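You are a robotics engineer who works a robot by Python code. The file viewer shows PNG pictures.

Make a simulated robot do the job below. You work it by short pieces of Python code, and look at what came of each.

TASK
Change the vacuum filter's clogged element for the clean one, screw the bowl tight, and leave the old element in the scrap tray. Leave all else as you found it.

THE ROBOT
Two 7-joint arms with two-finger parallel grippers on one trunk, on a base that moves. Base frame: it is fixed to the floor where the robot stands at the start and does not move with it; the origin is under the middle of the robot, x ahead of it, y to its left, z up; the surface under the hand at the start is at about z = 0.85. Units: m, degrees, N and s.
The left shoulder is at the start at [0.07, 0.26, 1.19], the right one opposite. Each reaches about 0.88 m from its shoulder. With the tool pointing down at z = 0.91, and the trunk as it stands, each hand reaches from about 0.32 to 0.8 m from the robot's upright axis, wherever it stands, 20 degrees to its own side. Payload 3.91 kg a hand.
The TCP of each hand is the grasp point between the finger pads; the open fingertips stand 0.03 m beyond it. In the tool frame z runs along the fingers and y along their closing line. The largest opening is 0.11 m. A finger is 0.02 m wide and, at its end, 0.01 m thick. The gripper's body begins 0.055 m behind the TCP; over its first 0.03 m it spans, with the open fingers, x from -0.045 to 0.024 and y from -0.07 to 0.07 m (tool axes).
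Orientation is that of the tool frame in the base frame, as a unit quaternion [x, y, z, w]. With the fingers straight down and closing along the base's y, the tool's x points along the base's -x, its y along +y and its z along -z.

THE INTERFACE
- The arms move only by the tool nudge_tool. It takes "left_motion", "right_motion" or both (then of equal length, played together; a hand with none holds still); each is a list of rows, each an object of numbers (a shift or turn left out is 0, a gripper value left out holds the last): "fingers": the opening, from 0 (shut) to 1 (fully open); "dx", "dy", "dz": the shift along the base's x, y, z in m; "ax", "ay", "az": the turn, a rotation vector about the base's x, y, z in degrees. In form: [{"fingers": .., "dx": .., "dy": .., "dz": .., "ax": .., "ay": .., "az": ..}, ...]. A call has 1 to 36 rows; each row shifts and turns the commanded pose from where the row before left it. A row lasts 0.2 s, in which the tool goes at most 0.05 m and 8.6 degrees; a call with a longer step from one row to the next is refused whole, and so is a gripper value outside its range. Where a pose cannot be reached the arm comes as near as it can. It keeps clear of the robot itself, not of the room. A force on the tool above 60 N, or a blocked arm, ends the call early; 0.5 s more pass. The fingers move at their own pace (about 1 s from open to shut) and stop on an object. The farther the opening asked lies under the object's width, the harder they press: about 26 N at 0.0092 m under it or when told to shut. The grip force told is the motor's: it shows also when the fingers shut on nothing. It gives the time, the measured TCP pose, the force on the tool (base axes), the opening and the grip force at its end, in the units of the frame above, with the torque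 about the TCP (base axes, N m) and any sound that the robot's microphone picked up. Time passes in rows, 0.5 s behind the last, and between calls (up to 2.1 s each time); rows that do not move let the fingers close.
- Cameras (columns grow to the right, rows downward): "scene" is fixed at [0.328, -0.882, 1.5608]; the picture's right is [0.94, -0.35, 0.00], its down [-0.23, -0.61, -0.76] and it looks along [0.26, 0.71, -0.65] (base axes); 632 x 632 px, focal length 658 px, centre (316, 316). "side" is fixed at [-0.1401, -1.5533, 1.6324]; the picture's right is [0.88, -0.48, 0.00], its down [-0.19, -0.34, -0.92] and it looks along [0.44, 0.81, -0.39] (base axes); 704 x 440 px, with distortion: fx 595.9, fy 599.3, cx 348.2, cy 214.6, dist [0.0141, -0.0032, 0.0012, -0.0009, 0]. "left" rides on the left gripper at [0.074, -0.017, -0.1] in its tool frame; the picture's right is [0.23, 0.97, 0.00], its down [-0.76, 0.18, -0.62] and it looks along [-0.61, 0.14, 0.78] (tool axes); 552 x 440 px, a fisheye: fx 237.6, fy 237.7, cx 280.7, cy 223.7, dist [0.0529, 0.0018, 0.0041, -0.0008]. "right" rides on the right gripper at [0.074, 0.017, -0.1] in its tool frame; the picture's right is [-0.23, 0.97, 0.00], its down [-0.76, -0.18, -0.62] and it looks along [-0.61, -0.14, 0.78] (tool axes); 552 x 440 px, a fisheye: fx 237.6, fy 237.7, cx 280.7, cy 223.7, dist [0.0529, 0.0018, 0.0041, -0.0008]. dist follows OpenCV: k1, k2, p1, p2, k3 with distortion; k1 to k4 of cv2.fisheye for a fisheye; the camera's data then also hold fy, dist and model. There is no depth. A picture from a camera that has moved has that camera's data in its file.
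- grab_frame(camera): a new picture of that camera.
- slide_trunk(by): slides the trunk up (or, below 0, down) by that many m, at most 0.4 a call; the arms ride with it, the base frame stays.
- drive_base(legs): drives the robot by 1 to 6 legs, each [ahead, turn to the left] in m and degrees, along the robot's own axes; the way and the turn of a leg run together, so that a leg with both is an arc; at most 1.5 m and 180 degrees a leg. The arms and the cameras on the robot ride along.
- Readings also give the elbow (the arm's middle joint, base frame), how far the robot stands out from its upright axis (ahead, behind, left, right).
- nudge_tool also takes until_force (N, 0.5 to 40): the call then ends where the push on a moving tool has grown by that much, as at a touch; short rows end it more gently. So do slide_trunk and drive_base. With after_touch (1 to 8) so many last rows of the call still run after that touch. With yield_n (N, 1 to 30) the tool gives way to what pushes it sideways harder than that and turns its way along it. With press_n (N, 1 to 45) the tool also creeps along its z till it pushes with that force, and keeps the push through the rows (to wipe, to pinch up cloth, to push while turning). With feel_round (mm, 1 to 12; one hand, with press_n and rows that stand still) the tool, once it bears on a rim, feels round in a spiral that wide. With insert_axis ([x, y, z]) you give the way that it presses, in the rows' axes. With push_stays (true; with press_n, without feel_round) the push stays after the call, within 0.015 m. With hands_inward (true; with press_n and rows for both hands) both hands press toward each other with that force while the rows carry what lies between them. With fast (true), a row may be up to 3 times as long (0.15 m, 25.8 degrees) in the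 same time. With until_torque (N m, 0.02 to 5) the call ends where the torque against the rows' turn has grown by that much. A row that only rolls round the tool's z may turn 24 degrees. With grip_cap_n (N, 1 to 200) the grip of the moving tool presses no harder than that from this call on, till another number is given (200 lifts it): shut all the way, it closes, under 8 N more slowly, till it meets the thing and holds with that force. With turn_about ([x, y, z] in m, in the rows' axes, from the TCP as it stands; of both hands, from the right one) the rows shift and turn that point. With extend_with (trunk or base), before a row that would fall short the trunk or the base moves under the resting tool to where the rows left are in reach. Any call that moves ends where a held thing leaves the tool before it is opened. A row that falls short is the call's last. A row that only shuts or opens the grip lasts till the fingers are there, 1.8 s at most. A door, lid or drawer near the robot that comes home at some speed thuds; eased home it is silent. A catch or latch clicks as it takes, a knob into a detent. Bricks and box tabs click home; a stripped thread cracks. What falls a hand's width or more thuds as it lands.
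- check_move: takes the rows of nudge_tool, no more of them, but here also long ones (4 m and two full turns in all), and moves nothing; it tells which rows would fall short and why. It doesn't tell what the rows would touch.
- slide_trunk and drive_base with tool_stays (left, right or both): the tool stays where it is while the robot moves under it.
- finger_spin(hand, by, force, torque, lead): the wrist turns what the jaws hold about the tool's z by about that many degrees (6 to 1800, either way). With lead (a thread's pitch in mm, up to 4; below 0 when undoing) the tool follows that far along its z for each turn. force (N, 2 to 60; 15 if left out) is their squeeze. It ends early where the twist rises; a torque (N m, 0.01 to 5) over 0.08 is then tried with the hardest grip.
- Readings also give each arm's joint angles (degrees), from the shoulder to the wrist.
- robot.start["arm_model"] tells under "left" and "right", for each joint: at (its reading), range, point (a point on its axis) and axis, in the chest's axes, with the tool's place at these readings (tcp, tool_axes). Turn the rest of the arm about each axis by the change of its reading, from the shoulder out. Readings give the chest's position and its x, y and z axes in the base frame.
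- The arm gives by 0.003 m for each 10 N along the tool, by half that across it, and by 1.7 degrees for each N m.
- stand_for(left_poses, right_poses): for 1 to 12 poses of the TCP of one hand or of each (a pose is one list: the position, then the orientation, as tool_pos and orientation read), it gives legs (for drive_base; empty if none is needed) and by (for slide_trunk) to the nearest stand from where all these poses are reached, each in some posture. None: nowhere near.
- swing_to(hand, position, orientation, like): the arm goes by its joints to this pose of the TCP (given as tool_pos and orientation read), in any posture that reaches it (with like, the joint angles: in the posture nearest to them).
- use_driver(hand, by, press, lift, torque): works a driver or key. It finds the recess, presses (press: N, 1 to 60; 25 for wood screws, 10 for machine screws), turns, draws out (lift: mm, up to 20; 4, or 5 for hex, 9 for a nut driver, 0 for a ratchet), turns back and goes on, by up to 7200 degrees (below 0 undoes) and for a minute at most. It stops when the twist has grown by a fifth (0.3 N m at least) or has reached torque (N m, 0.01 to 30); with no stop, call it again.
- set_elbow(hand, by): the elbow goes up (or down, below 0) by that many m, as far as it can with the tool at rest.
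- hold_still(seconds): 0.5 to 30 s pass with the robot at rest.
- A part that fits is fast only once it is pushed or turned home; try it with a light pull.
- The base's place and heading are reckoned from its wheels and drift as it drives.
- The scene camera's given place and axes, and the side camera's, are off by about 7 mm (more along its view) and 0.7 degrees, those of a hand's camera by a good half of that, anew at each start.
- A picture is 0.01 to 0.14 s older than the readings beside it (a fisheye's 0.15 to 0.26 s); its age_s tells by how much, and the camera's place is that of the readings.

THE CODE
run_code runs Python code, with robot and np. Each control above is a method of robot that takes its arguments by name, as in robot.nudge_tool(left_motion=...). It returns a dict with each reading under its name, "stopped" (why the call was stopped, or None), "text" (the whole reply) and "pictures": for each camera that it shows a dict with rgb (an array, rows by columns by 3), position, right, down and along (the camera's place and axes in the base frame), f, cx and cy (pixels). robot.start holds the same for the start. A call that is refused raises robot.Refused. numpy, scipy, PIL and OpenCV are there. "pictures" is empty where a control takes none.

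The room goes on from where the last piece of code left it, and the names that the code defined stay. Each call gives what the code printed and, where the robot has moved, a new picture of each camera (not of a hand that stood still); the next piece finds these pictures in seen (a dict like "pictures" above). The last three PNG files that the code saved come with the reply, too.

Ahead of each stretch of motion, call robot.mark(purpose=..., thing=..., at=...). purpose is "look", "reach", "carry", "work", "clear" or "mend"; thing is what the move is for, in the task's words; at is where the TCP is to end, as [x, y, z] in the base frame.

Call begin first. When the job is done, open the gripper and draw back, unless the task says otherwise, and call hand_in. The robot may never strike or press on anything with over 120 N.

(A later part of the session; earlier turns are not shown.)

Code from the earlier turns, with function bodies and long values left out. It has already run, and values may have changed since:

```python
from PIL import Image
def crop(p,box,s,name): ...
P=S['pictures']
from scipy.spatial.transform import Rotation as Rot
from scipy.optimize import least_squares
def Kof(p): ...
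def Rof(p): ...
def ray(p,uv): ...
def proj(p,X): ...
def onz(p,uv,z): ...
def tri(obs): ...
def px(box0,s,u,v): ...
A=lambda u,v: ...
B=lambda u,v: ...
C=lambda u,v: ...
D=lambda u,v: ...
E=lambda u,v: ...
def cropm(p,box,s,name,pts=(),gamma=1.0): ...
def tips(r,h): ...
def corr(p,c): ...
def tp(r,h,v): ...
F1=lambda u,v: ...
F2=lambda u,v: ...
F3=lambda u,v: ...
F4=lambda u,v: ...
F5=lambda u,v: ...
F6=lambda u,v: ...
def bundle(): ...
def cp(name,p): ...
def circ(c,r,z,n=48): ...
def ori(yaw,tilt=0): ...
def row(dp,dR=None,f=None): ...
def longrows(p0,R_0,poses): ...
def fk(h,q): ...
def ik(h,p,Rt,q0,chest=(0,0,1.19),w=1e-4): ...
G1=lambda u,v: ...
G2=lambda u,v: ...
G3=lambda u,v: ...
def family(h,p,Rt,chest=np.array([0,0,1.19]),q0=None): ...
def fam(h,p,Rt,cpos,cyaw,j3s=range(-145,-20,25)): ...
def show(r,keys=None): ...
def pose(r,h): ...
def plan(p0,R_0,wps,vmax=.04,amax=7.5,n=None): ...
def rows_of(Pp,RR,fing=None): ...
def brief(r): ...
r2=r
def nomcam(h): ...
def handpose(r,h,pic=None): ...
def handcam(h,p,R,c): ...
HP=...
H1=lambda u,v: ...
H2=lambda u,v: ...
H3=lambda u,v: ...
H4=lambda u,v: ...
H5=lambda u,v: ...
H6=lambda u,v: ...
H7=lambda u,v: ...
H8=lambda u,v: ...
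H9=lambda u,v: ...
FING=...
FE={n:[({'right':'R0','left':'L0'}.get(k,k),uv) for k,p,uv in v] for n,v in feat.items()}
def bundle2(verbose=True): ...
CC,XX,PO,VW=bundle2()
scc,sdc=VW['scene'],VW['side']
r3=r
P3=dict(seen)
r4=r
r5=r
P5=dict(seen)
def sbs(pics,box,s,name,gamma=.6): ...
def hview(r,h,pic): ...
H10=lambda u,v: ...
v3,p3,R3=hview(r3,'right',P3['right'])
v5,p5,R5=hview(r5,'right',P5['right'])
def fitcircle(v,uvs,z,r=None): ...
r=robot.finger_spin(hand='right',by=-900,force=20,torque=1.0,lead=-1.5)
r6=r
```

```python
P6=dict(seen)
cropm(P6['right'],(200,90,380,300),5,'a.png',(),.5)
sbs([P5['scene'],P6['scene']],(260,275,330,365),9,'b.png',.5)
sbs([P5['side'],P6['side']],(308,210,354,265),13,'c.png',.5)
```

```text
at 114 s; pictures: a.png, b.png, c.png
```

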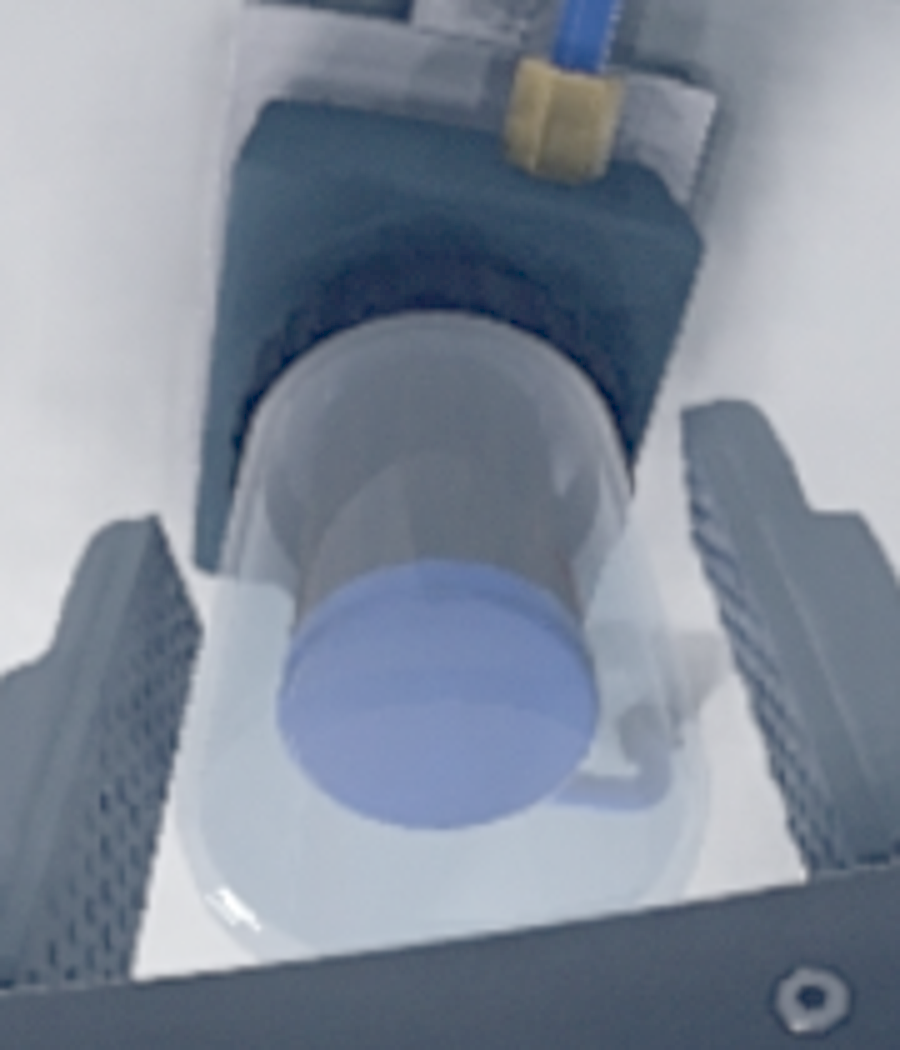

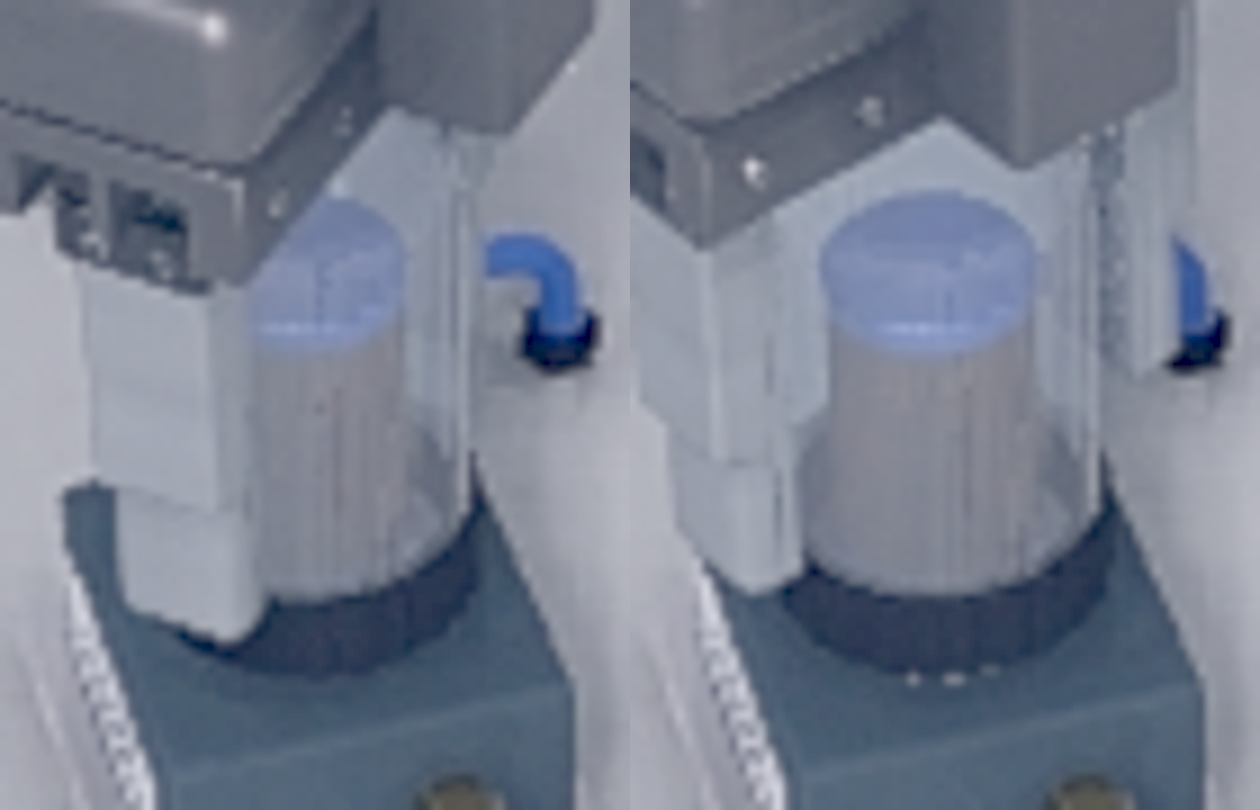

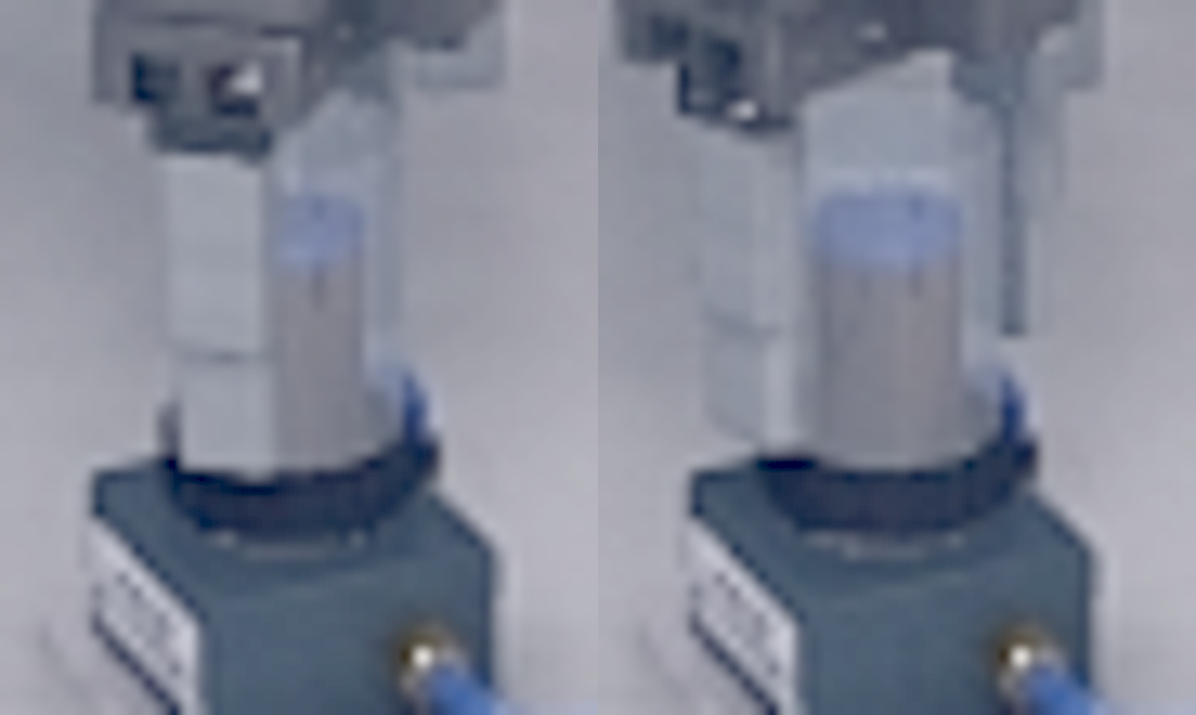

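```python
v6,p6,R6=hview(r6,'right',P6['right']); print(p6,R6.apply([0,0,1]))
def yawof(R): v=R.apply([0,1,0]); return np.degrees(np.arctan2(-v[0],v[1]))
robot.mark(purpose='work',thing="lift the bowl off",at=[.5355,-.2163,.968])
dR=ori(yawof(R6))*R6.inv()
rows=[row([0,0,0],dR,0.0),row([0,0,0])]
r=robot.nudge_tool(right_motion=rows,grip_cap_n=20); brief(r)
r=robot.nudge_tool(right_motion=[dict(dz=.002)]*6,until_force=6); brief(r); r7=r
```

```text
[ 0.5342 -0.2166  0.9555] [ 0.0015 -0.0069 -1.    ]
stopped: None
time_s: 115.2
left_tool_pos: [0.658, -0.0295, 0.9523]
left_orientation: [0.108, 0.994, 0.0, 0.0]
left_wrist_force: [0.3, -0.2, 1.4]
left_moment: [0.0, 0.01, 0.01]
left_width: 0.1101
left_finger_force: 0.1
left_joint angles: [97.6, 1.1, -105.8, 47.3, -83.5, 16.2, 136.1]
left_elbow: [0.4888, 0.1364, 1.2319]
right_tool_pos: [0.5341, -0.2186, 0.9559]
right_orientation: [0.573, 0.819, 0.001, -0.001]
right_wrist_force: [1.0, 0.5, 0.8]
right_moment: [-0.05, -0.03, 0.02]
right_width: 0.0503
right_finger_force: 18.4
right_joint angles: [107.1, 8.4, -115.8, 84.4, -68.3, 19.2, -136.6]
right_elbow: [0.3653, -0.3747, 1.2897]
right joints allow a turn about the tool's z of: [310.0, -50.0]
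stands out: [0.704, 0.284, 0.324, 0.363]
stopped: stopped in row 3 (right hand): the force on the tool changed by as much as was asked; the commanded pose now lies on the row's line, as far along as the tool got
time_s: 116.3
left_tool_pos: [0.6577, -0.0295, 0.9525]
left_orientation: [0.108, 0.994, 0.0, 0.0]
left_wrist_force: [-0.1, 0.2, -1.0]
left_moment: [-0.01, -0.03, -0.05]
left_width: 0.1101
left_finger_force: 0.0
left_joint angles: [97.6, 1.1, -105.8, 47.3, -83.5, 16.2, 136.1]
left_elbow: [0.4888, 0.1364, 1.2319]
right_tool_pos: [0.5346, -0.2184, 0.956]
right_orientation: [0.573, 0.819, 0.001, -0.001]
right_wrist_force: [-1.0, 0.6, 0.5]
right_moment: [0.0, 0.03, 0.0]
right_width: 0.0503
right_finger_force: 18.4
right_joint angles: [107.0, 8.3, -115.8, 84.1, -68.3, 19.3, -136.7]
right_elbow: [0.3657, -0.3766, 1.2863]
right joints allow a turn about the tool's z of: [310.0, -50.0]
stands out: [0.703, 0.284, 0.324, 0.362]
stopped in row 3 (right hand): the force on the tool changed by as much as was asked; the commanded pose now lies on the row's line, as far along as the tool got
at 116 s; pictures: scene, right, side
```

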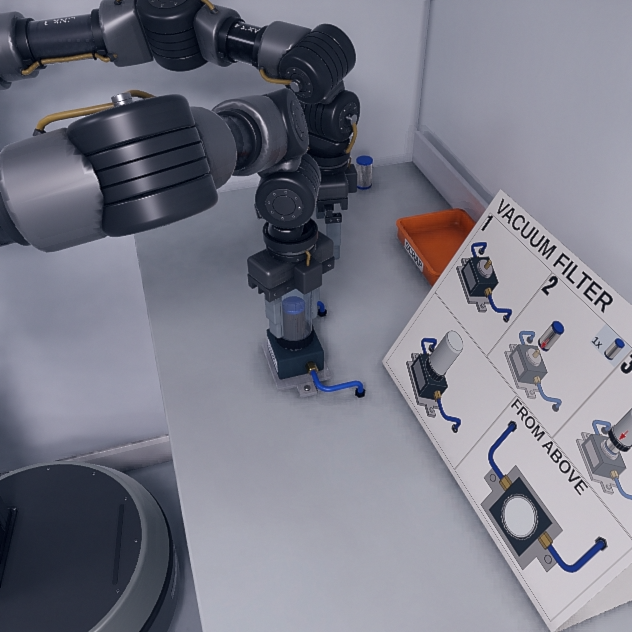

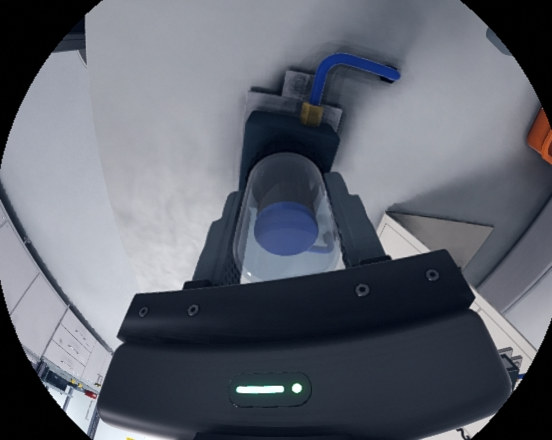

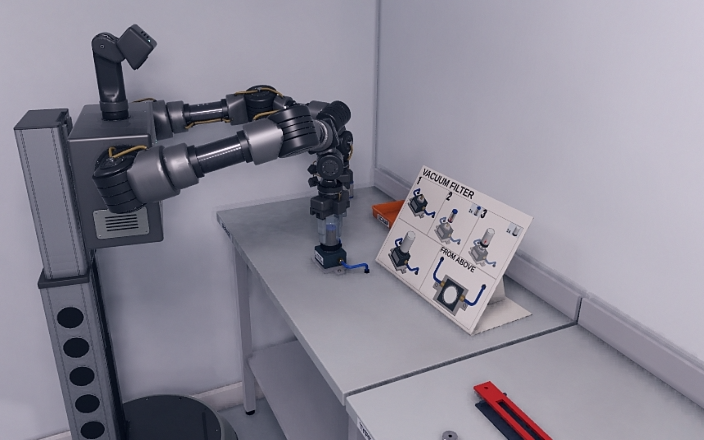

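```python
robot.mark(purpose='work',thing="unscrew the bowl",at=[.5346,-.2184,.957])
r=robot.nudge_tool(right_motion=[dict(az=3,dz=.0002)]*4+[dict(az=5,dz=.00003)]*4,until_torque=0.5); brief(r); r8=r
```

```text
stopped: None
time_s: 118.3
left_tool_pos: [0.6578, -0.0295, 0.9525]
left_orientation: [0.108, 0.994, 0.0, 0.0]
left_wrist_force: [-0.5, -0.3, 0.5]
left_moment: [0.01, 0.02, 0.0]
left_width: 0.1101
left_finger_force: 0.1
left_joint angles: [97.6, 1.1, -105.8, 47.3, -83.5, 16.2, 136.1]
left_elbow: [0.4888, 0.1364, 1.2319]
right_tool_pos: [0.5341, -0.2175, 0.9565]
right_orientation: [0.326, 0.945, 0.001, -0.001]
right_wrist_force: [1.1, -0.6, -0.6]
right_moment: [-0.01, -0.03, -0.03]
right_width: 0.0503
right_finger_force: 17.8
right_joint angles: [109.7, 7.2, -120.6, 85.5, -63.5, 21.7, -166.3]
right_elbow: [0.3606, -0.3671, 1.3027]
right joints allow a turn about the tool's z of: [340.0, -20.0]
stands out: [0.703, 0.284, 0.324, 0.356]
at 118 s; pictures: scene, right, side
```

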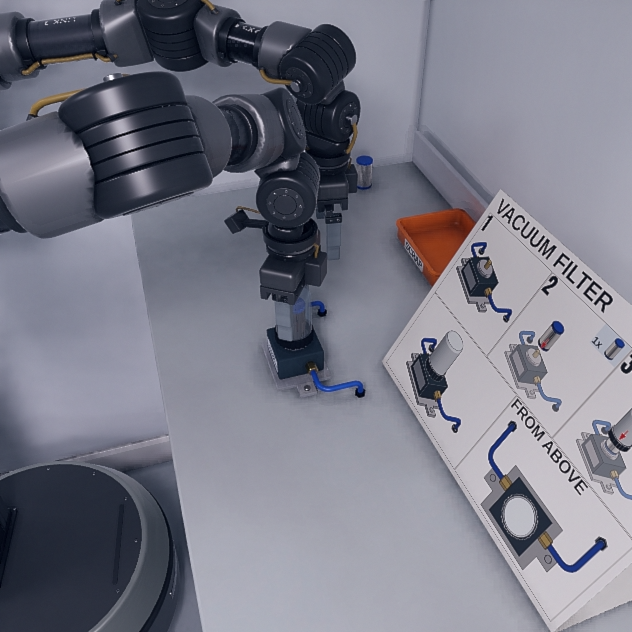

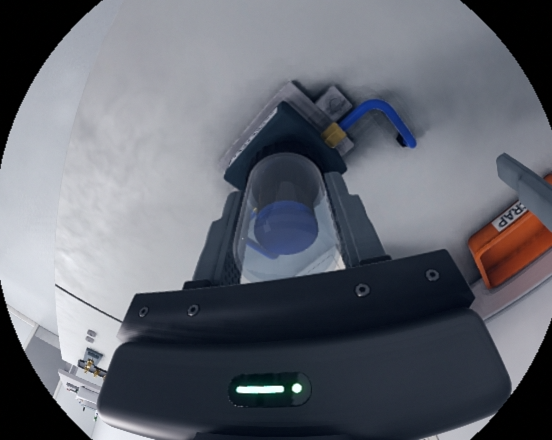

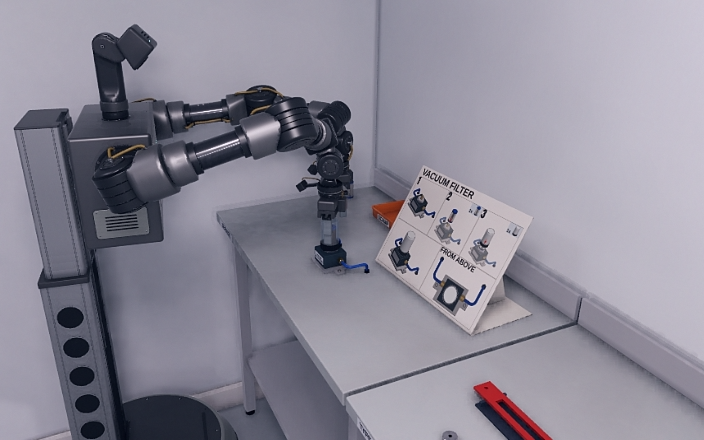

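```python
robot.mark(purpose='work',thing="lift the bowl off",at=[.5345,-.2175,.968])
r=robot.nudge_tool(right_motion=[dict(dz=.002)]*6,until_force=6); brief(r); r9=r
```

```text
stopped: None
time_s: 119.9
left_tool_pos: [0.6577, -0.0294, 0.9525]
left_orientation: [0.108, 0.994, 0.0, 0.0]
left_wrist_force: [0.1, -0.4, 0.2]
left_moment: [0.0, -0.04, 0.05]
left_width: 0.1101
left_finger_force: 0.0
left_joint angles: [97.6, 1.1, -105.8, 47.3, -83.5, 16.2, 136.1]
left_elbow: [0.4888, 0.1364, 1.2319]
right_tool_pos: [0.5348, -0.2174, 0.9684]
right_orientation: [0.327, 0.945, 0.0, -0.002]
right_wrist_force: [0.1, 0.5, -1.2]
right_moment: [0.0, 0.01, -0.03]
right_width: 0.0503
right_finger_force: 18.2
right_joint angles: [110.9, 7.3, -120.2, 85.4, -64.2, 23.0, -166.5]
right_elbow: [0.3606, -0.369, 1.313]
right joints allow a turn about the tool's z of: [340.0, -20.0]
stands out: [0.703, 0.284, 0.324, 0.357]
at 120 s; pictures: scene, right, side
```

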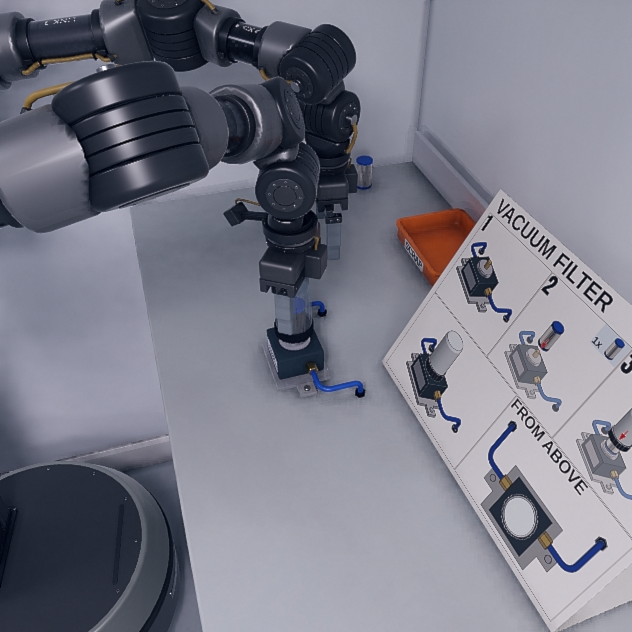

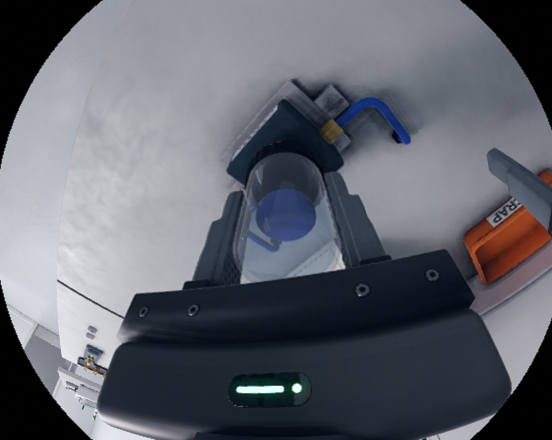

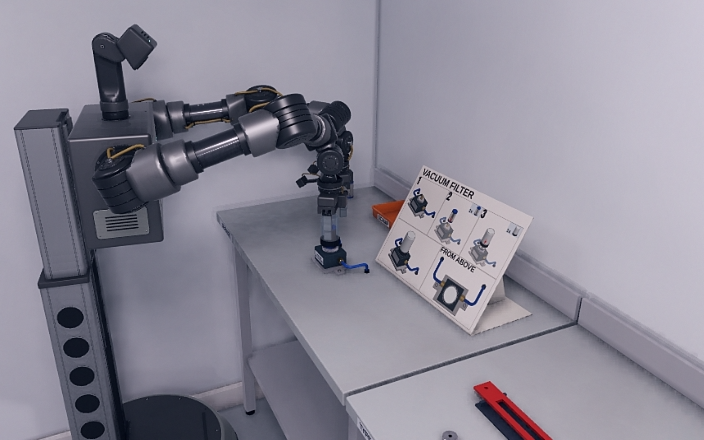

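```python
P9=dict(seen)
v9,p9,R9=hview(r9,'right',P9['right']); print(p9,yawof(R9),R9.apply([0,0,1]))
bowl_xy=p9[:2].copy(); bowl_R=R9
park=np.array([.385,-.385,1.06])
Pp,RR=plan(p9,R9,[(np.r_[p9[:2],1.04],R9),(park,ori(-55))],vmax=.035)
rows=rows_of(Pp,RR); print(len(rows),robot.check_move(right_motion=rows)['text'])
robot.mark(purpose='carry',thing="bowl",at=park.tolist())
r=robot.nudge_tool(right_motion=rows); brief(r); r10=r
right_away=(Pp[-1]-Pp[0],RR[-1]*RR[0].inv())
```

```text
[ 0.5354 -0.2177  0.9692] -38.21805505475317 [-0.0035  0.0023 -1.    ]
11 every row is in reach
stopped: None
time_s: 122.6
left_tool_pos: [0.6578, -0.0292, 0.9525]
left_orientation: [0.108, 0.994, 0.0, 0.0]
left_wrist_force: [-0.9, -0.3, -0.4]
left_moment: [-0.05, -0.03, -0.01]
left_width: 0.1101
left_finger_force: 0.1
left_joint angles: [97.7, 1.1, -105.8, 47.3, -83.6, 16.2, 136.1]
left_elbow: [0.4888, 0.1364, 1.2319]
right_tool_pos: [0.3847, -0.385, 1.0596]
right_orientation: [0.461, 0.887, -0.001, 0.0]
right_wrist_force: [-0.2, 0.5, -1.1]
right_moment: [0.01, 0.03, -0.01]
right_width: 0.0503
right_finger_force: 18.3
right_joint angles: [130.6, 39.7, -122.8, 119.8, -70.7, 23.7, -152.2]
right_elbow: [0.2047, -0.5382, 1.3793]
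right joints allow a turn about the tool's z of: [320.0, -20.0]
stands out: [0.703, 0.284, 0.324, 0.56]
at 123 s; pictures: scene, right, side
```

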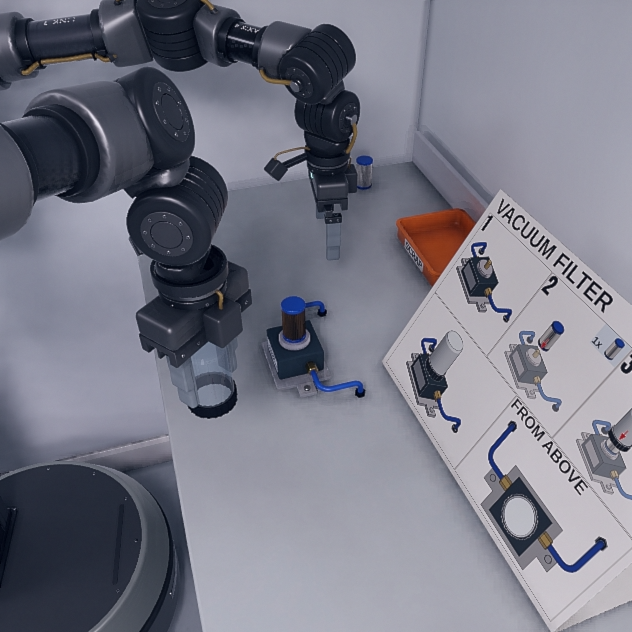

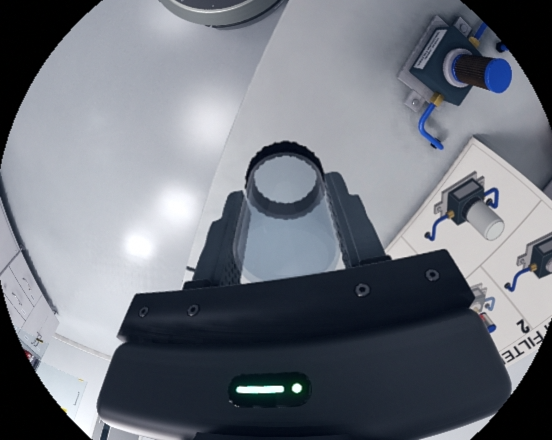

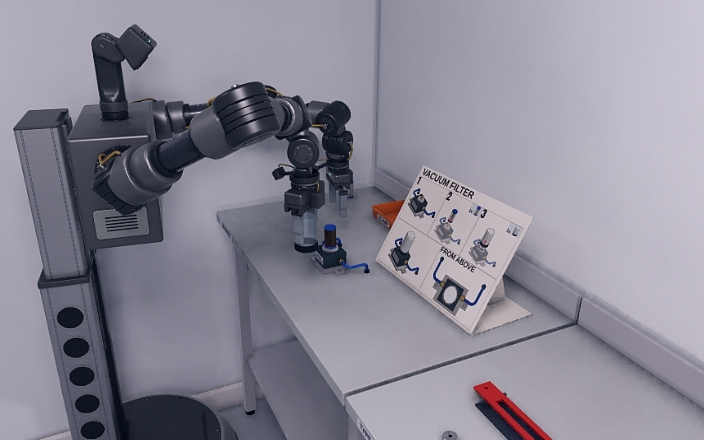

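```python
P10=dict(seen)
ax=np.array([.5354,-.217])
RG=ori(-48,45); zt=RG.apply([0,0,1])
grasp=np.r_[ax,.945]; pre=grasp-.065*zt
pL=np.mean([r_['left_tool_pos'] for r_ in (r2,r3,r4,r5,r6,r7,r8,r9,r10)],0); RL=Rot.from_quat(r10['left_orientation'])
Pp,RR=plan(pL,RL,[(np.array([.555,-.12,1.0]),ori(-36,32)),(pre,RG)],vmax=.03,amax=6)
rows=rows_of(Pp,RR,lambda i,N: 1-(1-.58)*min(1,(i+1)/7))
chk=robot.check_move(left_motion=rows+longrows(pre,RG,[(grasp,RG),(grasp+[0,0,.05],RG),([.70,-.11,1.0],ori(-32,45)),([.848,-.04,.955],ori(-20,45)),([.848,-.04,.892],ori(-20,45))]))
print(len(rows),chk['text'])
if 'every row' in chk['text']:
    robot.mark(purpose='reach',thing="clogged element",at=pre.tolist())
    r=robot.nudge_tool(left_motion=rows); brief(r); r11=r
```

```text
11 every row is in reach
stopped: None
time_s: 125.3
left_tool_pos: [0.5051, -0.1837, 0.9899]
left_orientation: [0.374, 0.845, -0.155, 0.35]
left_wrist_force: [0.0, -0.2, 0.1]
left_moment: [0.0, 0.02, 0.03]
left_width: 0.064
left_finger_force: 0.1
left_joint angles: [100.9, 4.0, -103.5, 109.6, -56.9, -35.7, 154.9]
left_elbow: [0.4918, 0.1557, 1.2568]
right_tool_pos: [0.3848, -0.3853, 1.0594]
right_orientation: [0.461, 0.887, -0.001, -0.001]
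right_wrist_force: [0.8, 0.0, -0.4]
right_moment: [0.02, 0.02, 0.03]
right_width: 0.0503
right_finger_force: 18.5
right_joint angles: [130.4, 39.7, -122.8, 119.7, -70.7, 23.6, -152.2]
right_elbow: [0.202, -0.5375, 1.3818]
left joints allow a turn about the tool's z of: [280.0, -20.0]
stands out: [0.58, 0.284, 0.327, 0.561]
at 125 s; pictures: scene, left, side
```

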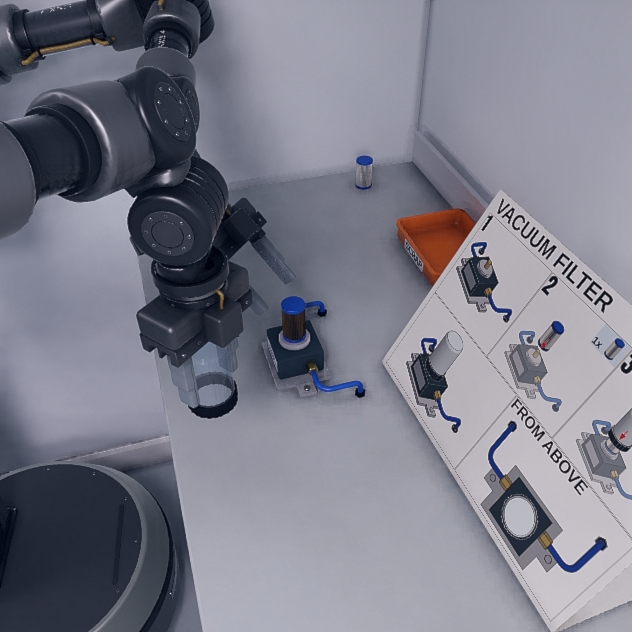

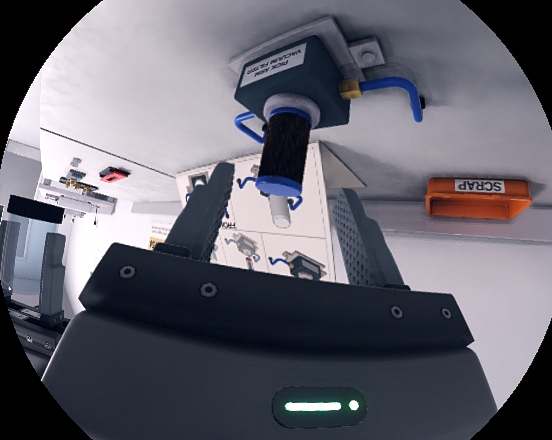

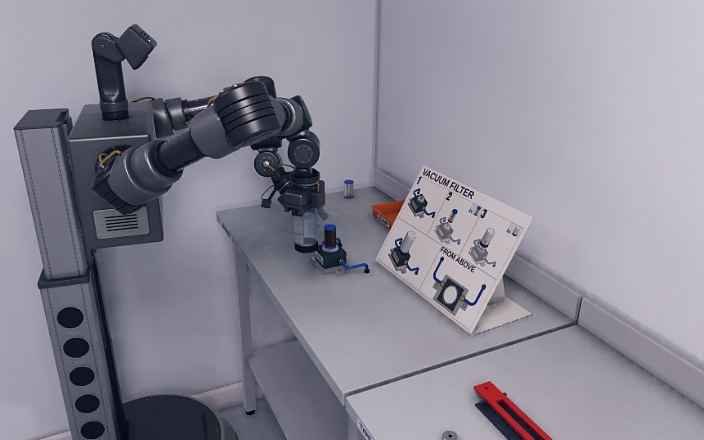

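```python
P11=dict(seen)
v11,p11,R11=hview(r11,'left',P11['left']); print(p11,pre,(R11*RG.inv()).as_rotvec(degrees=True))
M=np.r_[circ(ax,.0165,.962,24),circ(ax,.0165,.906,24),np.array(list(XX.values()))]
cropm(P11['left'],(210,20,380,230),5,'a.png',np.r_[proj(v11,M),proj(v11,tips(r11,'left'))],.6)
cropm(P11['left'],(390,70,552,240),5,'b.png',proj(v11,M),.7)
cropm(P11['scene'],(235,235,335,365),8,'c.png',np.r_[proj(scc,M),proj(scc,tips(r11,'left'))],.6)
```

```text
[ 0.5049 -0.1839  0.9902] [ 0.5046 -0.1828  0.991 ] [0.0383 0.1501 0.277 ]
at 125 s; pictures: a.png, b.png, c.png
```

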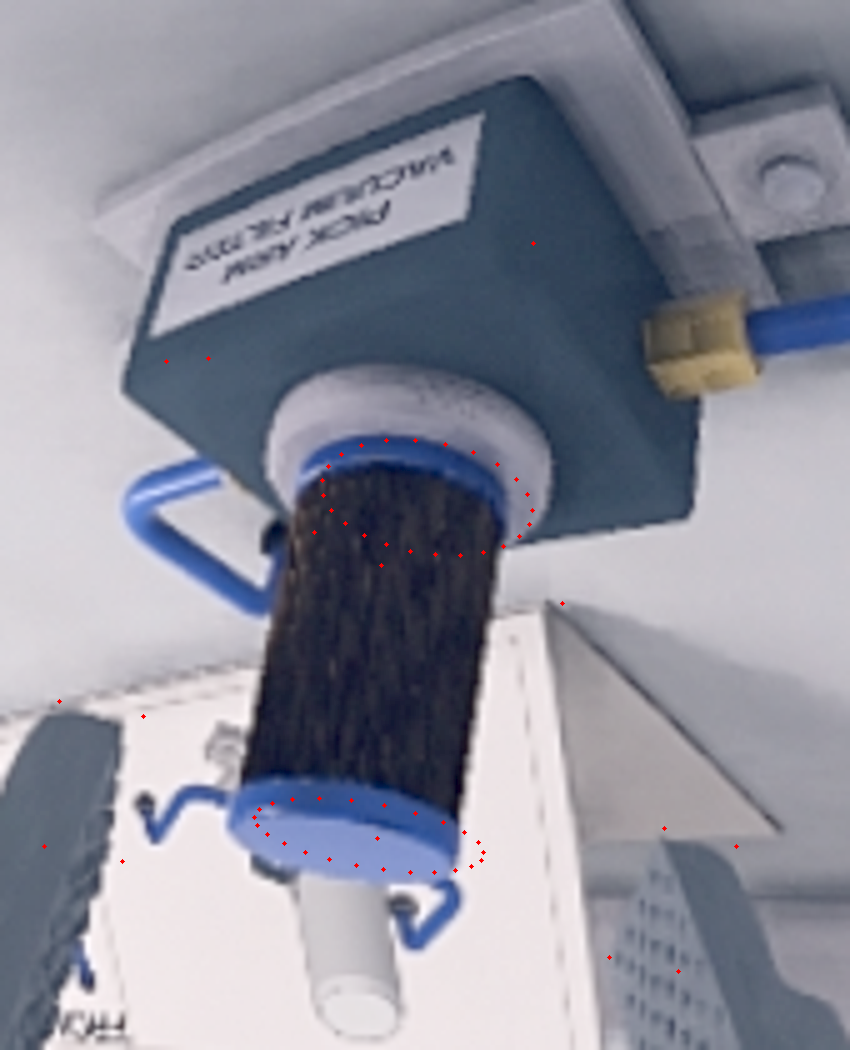

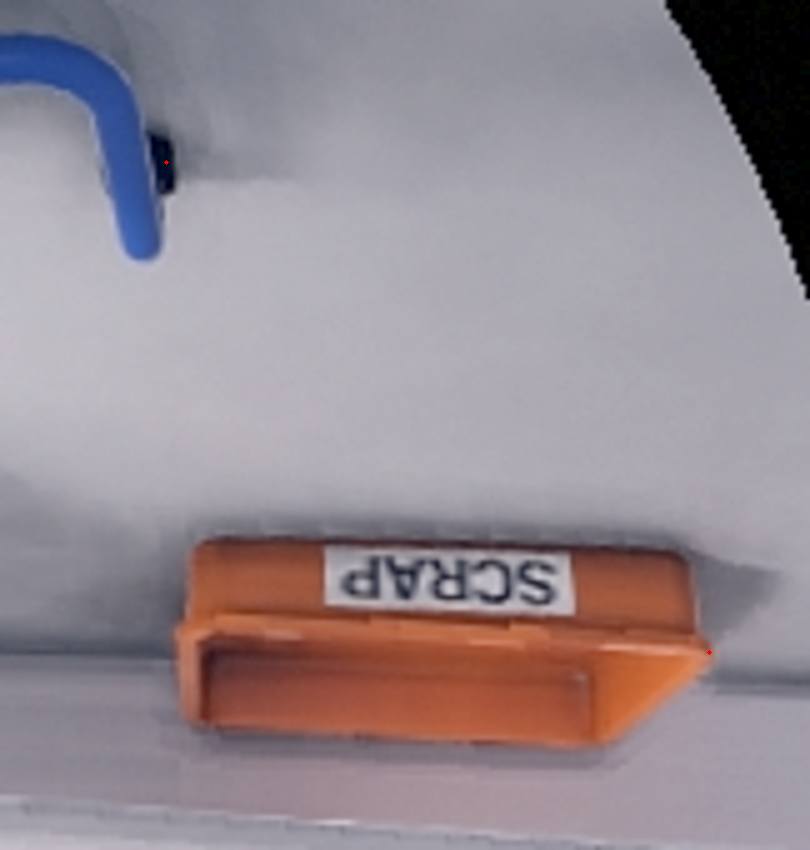

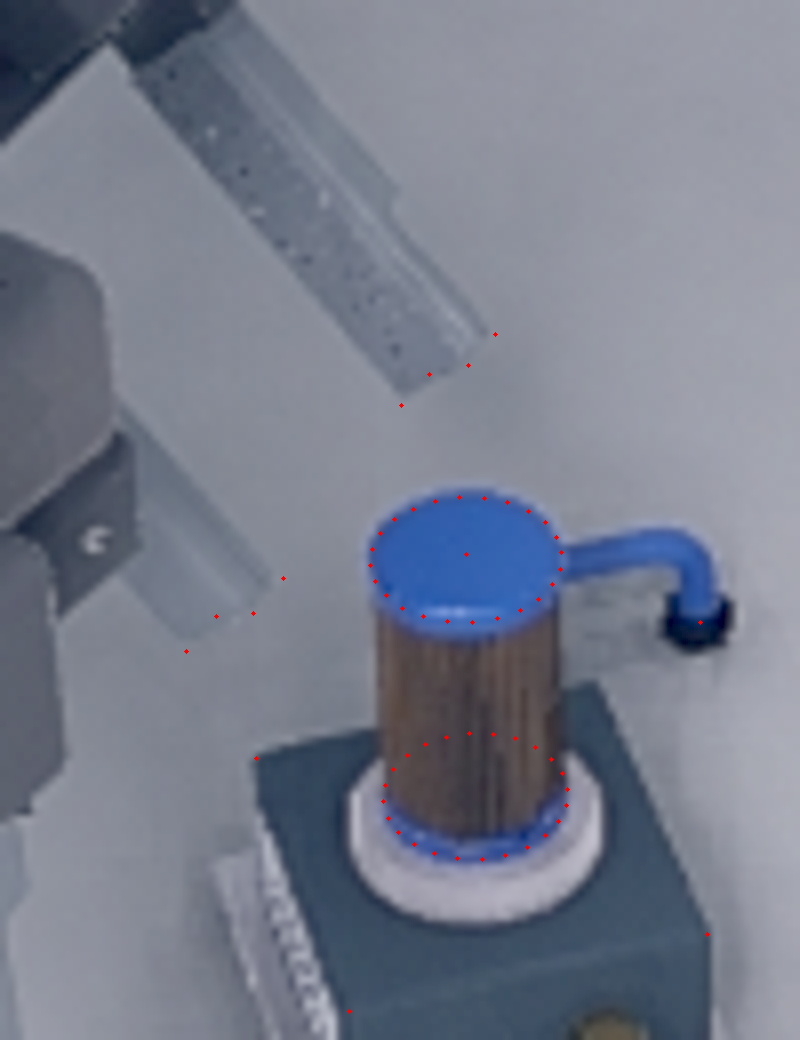

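```python
J1=lambda u,v:px((210,20),5,u,v);J2=lambda u,v:px((390,70),5,u,v);J3=lambda u,v:px((235,235),8,u,v)
HP['L11']=('left',p11,R11,1)
w=r11['left_width']/2
FING+=[('L11','L11',[0,-w,.03],(np.array(J1(123,720))+J1(106,862))/2,1),('L11','L11',[0,w,.03],(np.array(J1(661,840))+J1(612,957))/2,1),
 ('scene','L11',[0,w,.03],J3(435,381),.7),('scene','L11',[0,-w,.03],J3(222,626),.8)]
FE['oldtop']+=[('L11',J1(342,846))]
FE['c1']+=[('L11',J1(122,388))]
FE['cardBL']+=[('L11',J1(547,602))]
FE['foot2']+=[('L11',J2(160,163))]
FE['tray1']+=[('L11',J2(712,650))]
CC,XX,PO,VW=bundle2()
scc,sdc=VW['scene'],VW['side']
cropm(P11['left'],(190,140,390,280),5,'a.png',proj(VW['L11'],[PO['L11'][0]+PO['L11'][1].apply([x,s*w,.03]) for x in(-.01,0,.01) for s in(-1,1)]),.6)
for uv in [(178,630),(712,650),(612,748),(185,725)]: print('tray',onz(VW['L11'],J2(*uv),XX['tray1'][2]))
```

```text
scene [ 0.5839 -1.2359 12.2745] [ 0.9852  0.2683 -0.4577]
side [-2.2578  0.1713 -0.052 ] [ 0.0932 -0.005   0.1799]
right [-2.6503 -2.3738 -1.6424] [-0.0857  0.0816  0.0692]
left [-1.6435 -0.8032  6.2418] [0.1204 0.5723 0.1545]
odo [ 0.0553 -1.5257] -0.0802997055048011
R0 [ 0.3406 -0.1864  1.1602]
L0 [0.6505 0.1087 0.9526]
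R1 [ 0.2941 -0.2522  1.1601]
L1 [ 0.6588 -0.0314  0.9522]
R2 [ 0.5352 -0.214   1.0236]
L11 [ 0.5054 -0.1822  0.989 ]
oldtop [ 0.5351 -0.2172  0.9623] +- [0.7 0.8 0.8] [[-0.1, 0.3], [-0.2, 0.1], [-0.0, -0.2], [-0.1, 0.1], [-0.1, 0.5], [0.9, 0.1]]
bolt [ 0.5312 -0.2787  0.857 ] +- [1.1 1.2 1.5] [[-0.1, -0.0], [0.1, 0.2], [-0.2, 0.1], [0.3, 0.0]]
foot1 [ 0.6002 -0.31    0.8521] +- [1.  1.2 1.3] [[0.3, -0.7], [0.0, 0.4], [-0.2, -0.4], [-0.1, -0.3], [-0.1, -0.0]]
foot2 [ 0.611  -0.1302  0.8521] +- [0.8 1.1 1. ] [[0.2, -0.1], [1.1, -0.1], [0.1, 0.2], [-0.5, -0.2], [-0.0, -1.4], [-0.5, -0.2]]
c1 [ 0.4998 -0.2488  0.8948] +- [0.9 1.  1.1] [[-0.6, 0.3], [-0.3, -1.4], [-1.0, 1.0], [0.0, 0.8], [0.3, -0.3]]
c2 [ 0.5043 -0.1816  0.894 ] +- [0.7 0.9 1.2] [[-0.0, 0.2], [-0.4, 0.2], [0.2, 1.0], [-0.1, 0.0]]
c3 [ 0.5658 -0.2536  0.8934] +- [0.8 1.  1.4] [[-0.5, 0.9], [-0.2, -0.6], [0.3, 0.3], [-0.4, 0.6], [0.1, -0.2]]
newtop [0.8339 0.218  0.9054] +- [3.5 4.4 2.4] [[-0.2, -0.2], [-0.1, -0.0], [0.7, -0.1], [-0.5, -0.0]]
newbot [0.8306 0.2104 0.8497] +- [2.9 3.7 2.2] [[-0.2, 0.6], [0.2, 0.3], [-0.2, 0.1], [0.5, 0.5]]
tray1 [0.8144 0.0222 0.883 ] +- [2.1 2.3 1.5] [[0.0, -0.1], [-0.1, 0.1], [-0.0, 0.0]]
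cardBL [ 0.6541 -0.2677  0.8528] +- [0.9 1.  1.1] [[0.1, 0.1], [0.2, 0.1], [-0.0, -0.8], [-0.3, -0.3], [-0.3, -0.0], [-0.1, -0.1], [0.5, 0.5]]
cardTL [ 0.8064 -0.2647  1.1106] +- [6.3 8.1 5.2] [[0.0, 0.0], [-0.0, 0.0]]
wall [0.9717 0.2672 0.8492] +- [4.7 7.4 3.8] [[-0.1, 0.1], [0.1, -0.2]]
[[0.2, -0.7], [0.3, -0.2], [0.4, -0.9], [0.1, 0.3], [-0.1, 0.2], [0.1, 0.0], [-0.1, -0.0], [0.4, -0.1], [0.0, 0.7], [-0.1, -0.7], [0.4, -0.2], [-0.6, 0.1], [0.1, -0.1], [0.5, -1.3], [0.8, -0.2], [-0.4, 0.1], [0.2, 0.5], [-1.0, -0.9], [1.0, -0.7], [-0.6, -0.2], [0.9, 0.4], [-1.8, -0.5], [-0.3, 0.1], [3.4, -4.1]]
tray [ 0.8076 -0.1498  0.883 ]
tray [0.8144 0.0223 0.883 ]
tray [0.9491 0.0218 0.883 ]
tray [ 0.9416 -0.1592  0.883 ]
at 125 s; pictures: a.png
```

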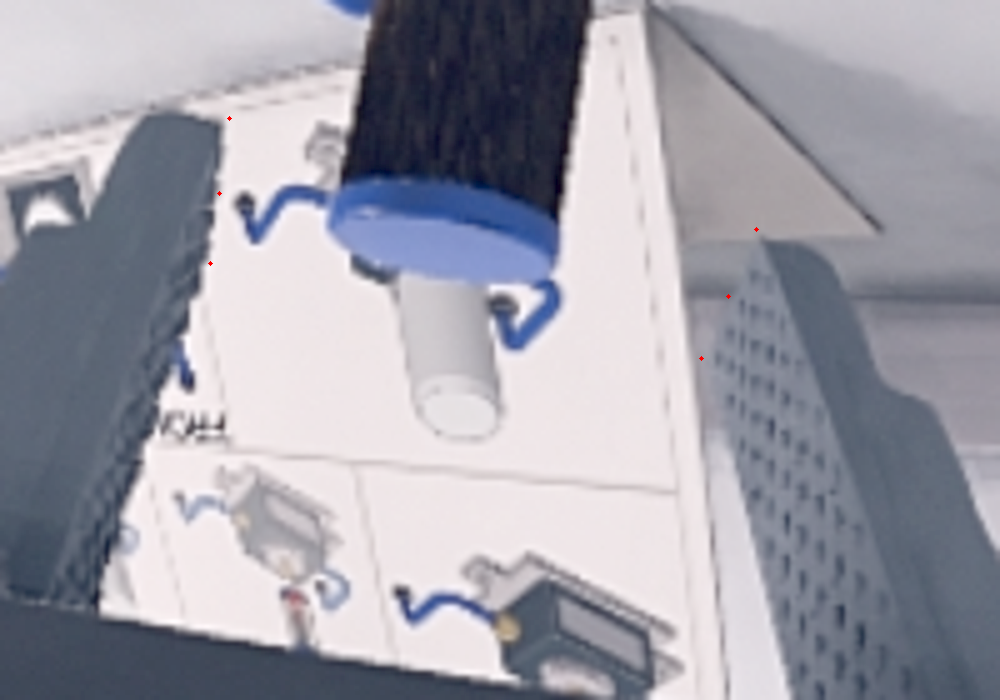

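```python
ax=XX['oldtop'][:2].copy(); grasp=np.r_[ax,.945]
p=PO['L11'][0]
Pp,RR=plan(p,RG,[(grasp,RG)],vmax=.018)
rows=rows_of(Pp,RR,lambda i,N:.58-(.58-.42)*(i+1)/N)+[row([0,0,0],f=0.0),row([0,0,0]),row([0,0,0])]
robot.mark(purpose='reach',thing="clogged element",at=grasp.tolist())
r=robot.nudge_tool(left_motion=rows,grip_cap_n=18); brief(r); r12=r
```

```text
stopped: None
time_s: 128.0
left_tool_pos: [0.5353, -0.2179, 0.947]
left_orientation: [0.375, 0.844, -0.155, 0.351]
left_wrist_force: [1.4, -0.5, 1.1]
left_mean force: [2.26, -0.85, 1.92]
left_moment: [0.0, 0.03, -0.05]
left_width: 0.0329
left_finger_force: 16.2
left_joint angles: [94.6, 1.3, -105.6, 97.3, -48.4, -35.5, 142.3]
left_elbow: [0.4922, 0.1379, 1.2142]
right_tool_pos: [0.385, -0.3853, 1.0594]
right_orientation: [0.461, 0.887, -0.001, -0.001]
right_wrist_force: [0.0, 0.0, -1.1]
right_mean force: [-0.02, -0.3, -0.52]
right_moment: [0.05, 0.0, 0.02]
right_width: 0.0503
right_finger_force: 17.9
right_joint angles: [130.5, 39.6, -122.9, 119.7, -70.6, 23.7, -152.2]
right_elbow: [0.202, -0.5375, 1.3818]
left joints allow a turn about the tool's z of: [340.0, -70.0]
stands out: [0.608, 0.284, 0.324, 0.561]
at 128 s; pictures: scene, left, side
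```

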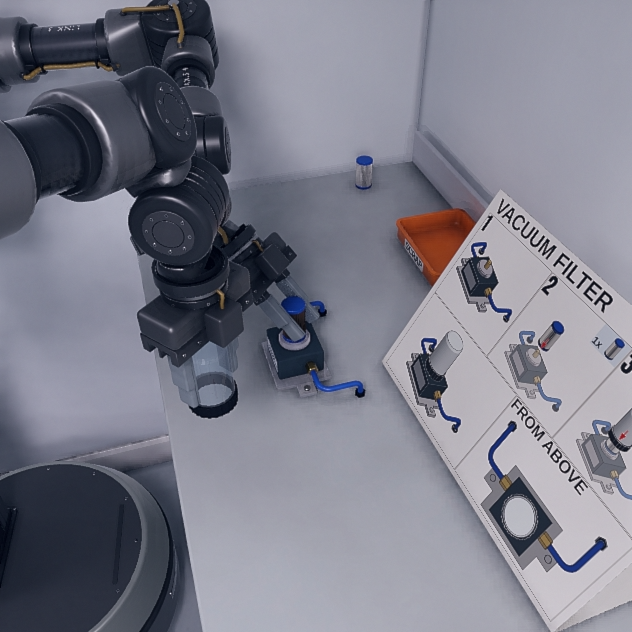

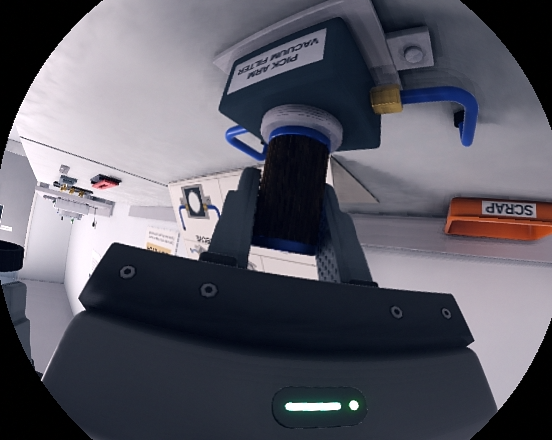

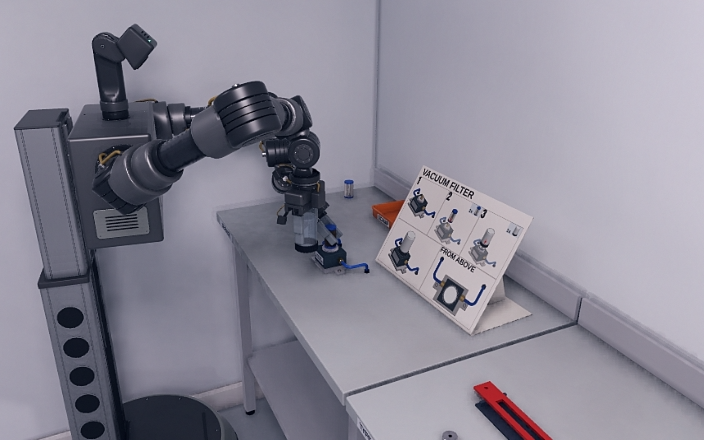

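```python
P12=dict(seen); P12['right']=robot.grab_frame(camera='right')['pictures']['right']
v12,p12,R12=hview(r12,'left',P12['left']); print(p12,(R12*RG.inv()).as_rotvec(degrees=True))
robot.mark(purpose='work',thing="pull the clogged element off",at=[.535,-.218,.992])
r=robot.nudge_tool(left_motion=[dict(dz=.003)]*2+[dict(dz=.0049)]*8,until_force=22); brief(r); r13=r
```

```text
[ 0.5353 -0.2187  0.9472] [-0.009  -0.0426  0.1338]
stopped: None
time_s: 130.6
left_tool_pos: [0.5347, -0.219, 0.9931]
left_orientation: [0.375, 0.844, -0.155, 0.351]
left_wrist_force: [0.5, -1.1, -0.3]
left_moment: [0.01, -0.01, -0.03]
left_width: 0.0329
left_finger_force: 16.0
left_joint angles: [100.3, 1.2, -103.0, 98.9, -53.0, -31.2, 147.1]
left_elbow: [0.4855, 0.1365, 1.2483]
right_tool_pos: [0.3847, -0.3853, 1.06]
right_orientation: [0.461, 0.887, -0.001, -0.001]
right_wrist_force: [-0.1, 0.1, -1.0]
right_moment: [0.01, -0.02, -0.01]
right_width: 0.0503
right_finger_force: 17.9
right_joint angles: [130.9, 39.6, -122.8, 119.6, -70.8, 24.1, -152.3]
right_elbow: [0.2033, -0.5334, 1.3776]
left joints allow a turn about the tool's z of: [210.0, -40.0]
stands out: [0.607, 0.284, 0.323, 0.561]
heard: pop
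at 131 s; pictures: scene, left, side
```

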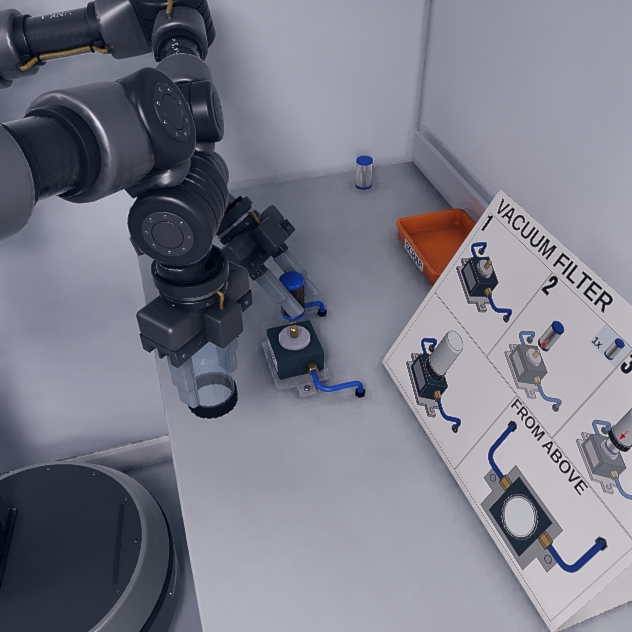

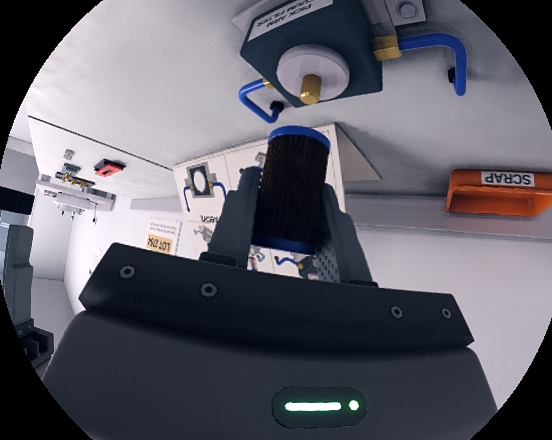

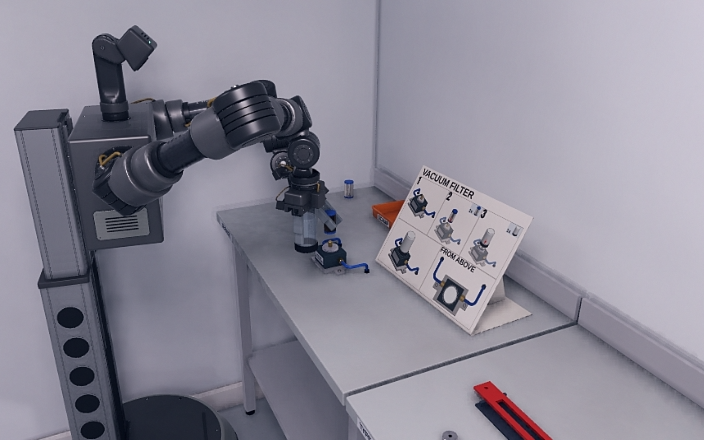

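```python
P13=dict(seen); P13['right']=robot.grab_frame(camera='right')['pictures']['right']
v13,p13,R13=hview(r13,'left',P13['left']); print(p13)
sbs([P12['left'],P13['left']],(235,30,365,270),4,'a.png',.5)
RT=ori(-20,45); tray=np.array([.853,-.048,.95])
Pp,RR=plan(p13,R13,[(np.array([.70,-.115,.99]),ori(-33,45)),(tray,RT),(tray+[0,0,-.04],RT)],vmax=.036)
rows=rows_of(Pp,RR)
chk=robot.check_move(left_motion=rows+[dict(dz=-.02)]); print(len(rows),chk['text'])
print(np.round(Pp,3))
```

```text
[ 0.5351 -0.2194  0.993 ]
13 every row is in reach
[[ 0.535 -0.219  0.993]
 [ 0.549 -0.209  0.993]
 [ 0.577 -0.189  0.993]
 [ 0.606 -0.17   0.992]
 [ 0.634 -0.152  0.992]
 [ 0.663 -0.135  0.991]
 [ 0.693 -0.119  0.99 ]
 [ 0.725 -0.103  0.988]
 [ 0.764 -0.085  0.984]
 [ 0.803 -0.069  0.977]
 [ 0.835 -0.055  0.967]
 [ 0.852 -0.048  0.955]
 [ 0.853 -0.048  0.93 ]
 [ 0.853 -0.048  0.91 ]]
at 131 s; pictures: scene, side, a.png
```

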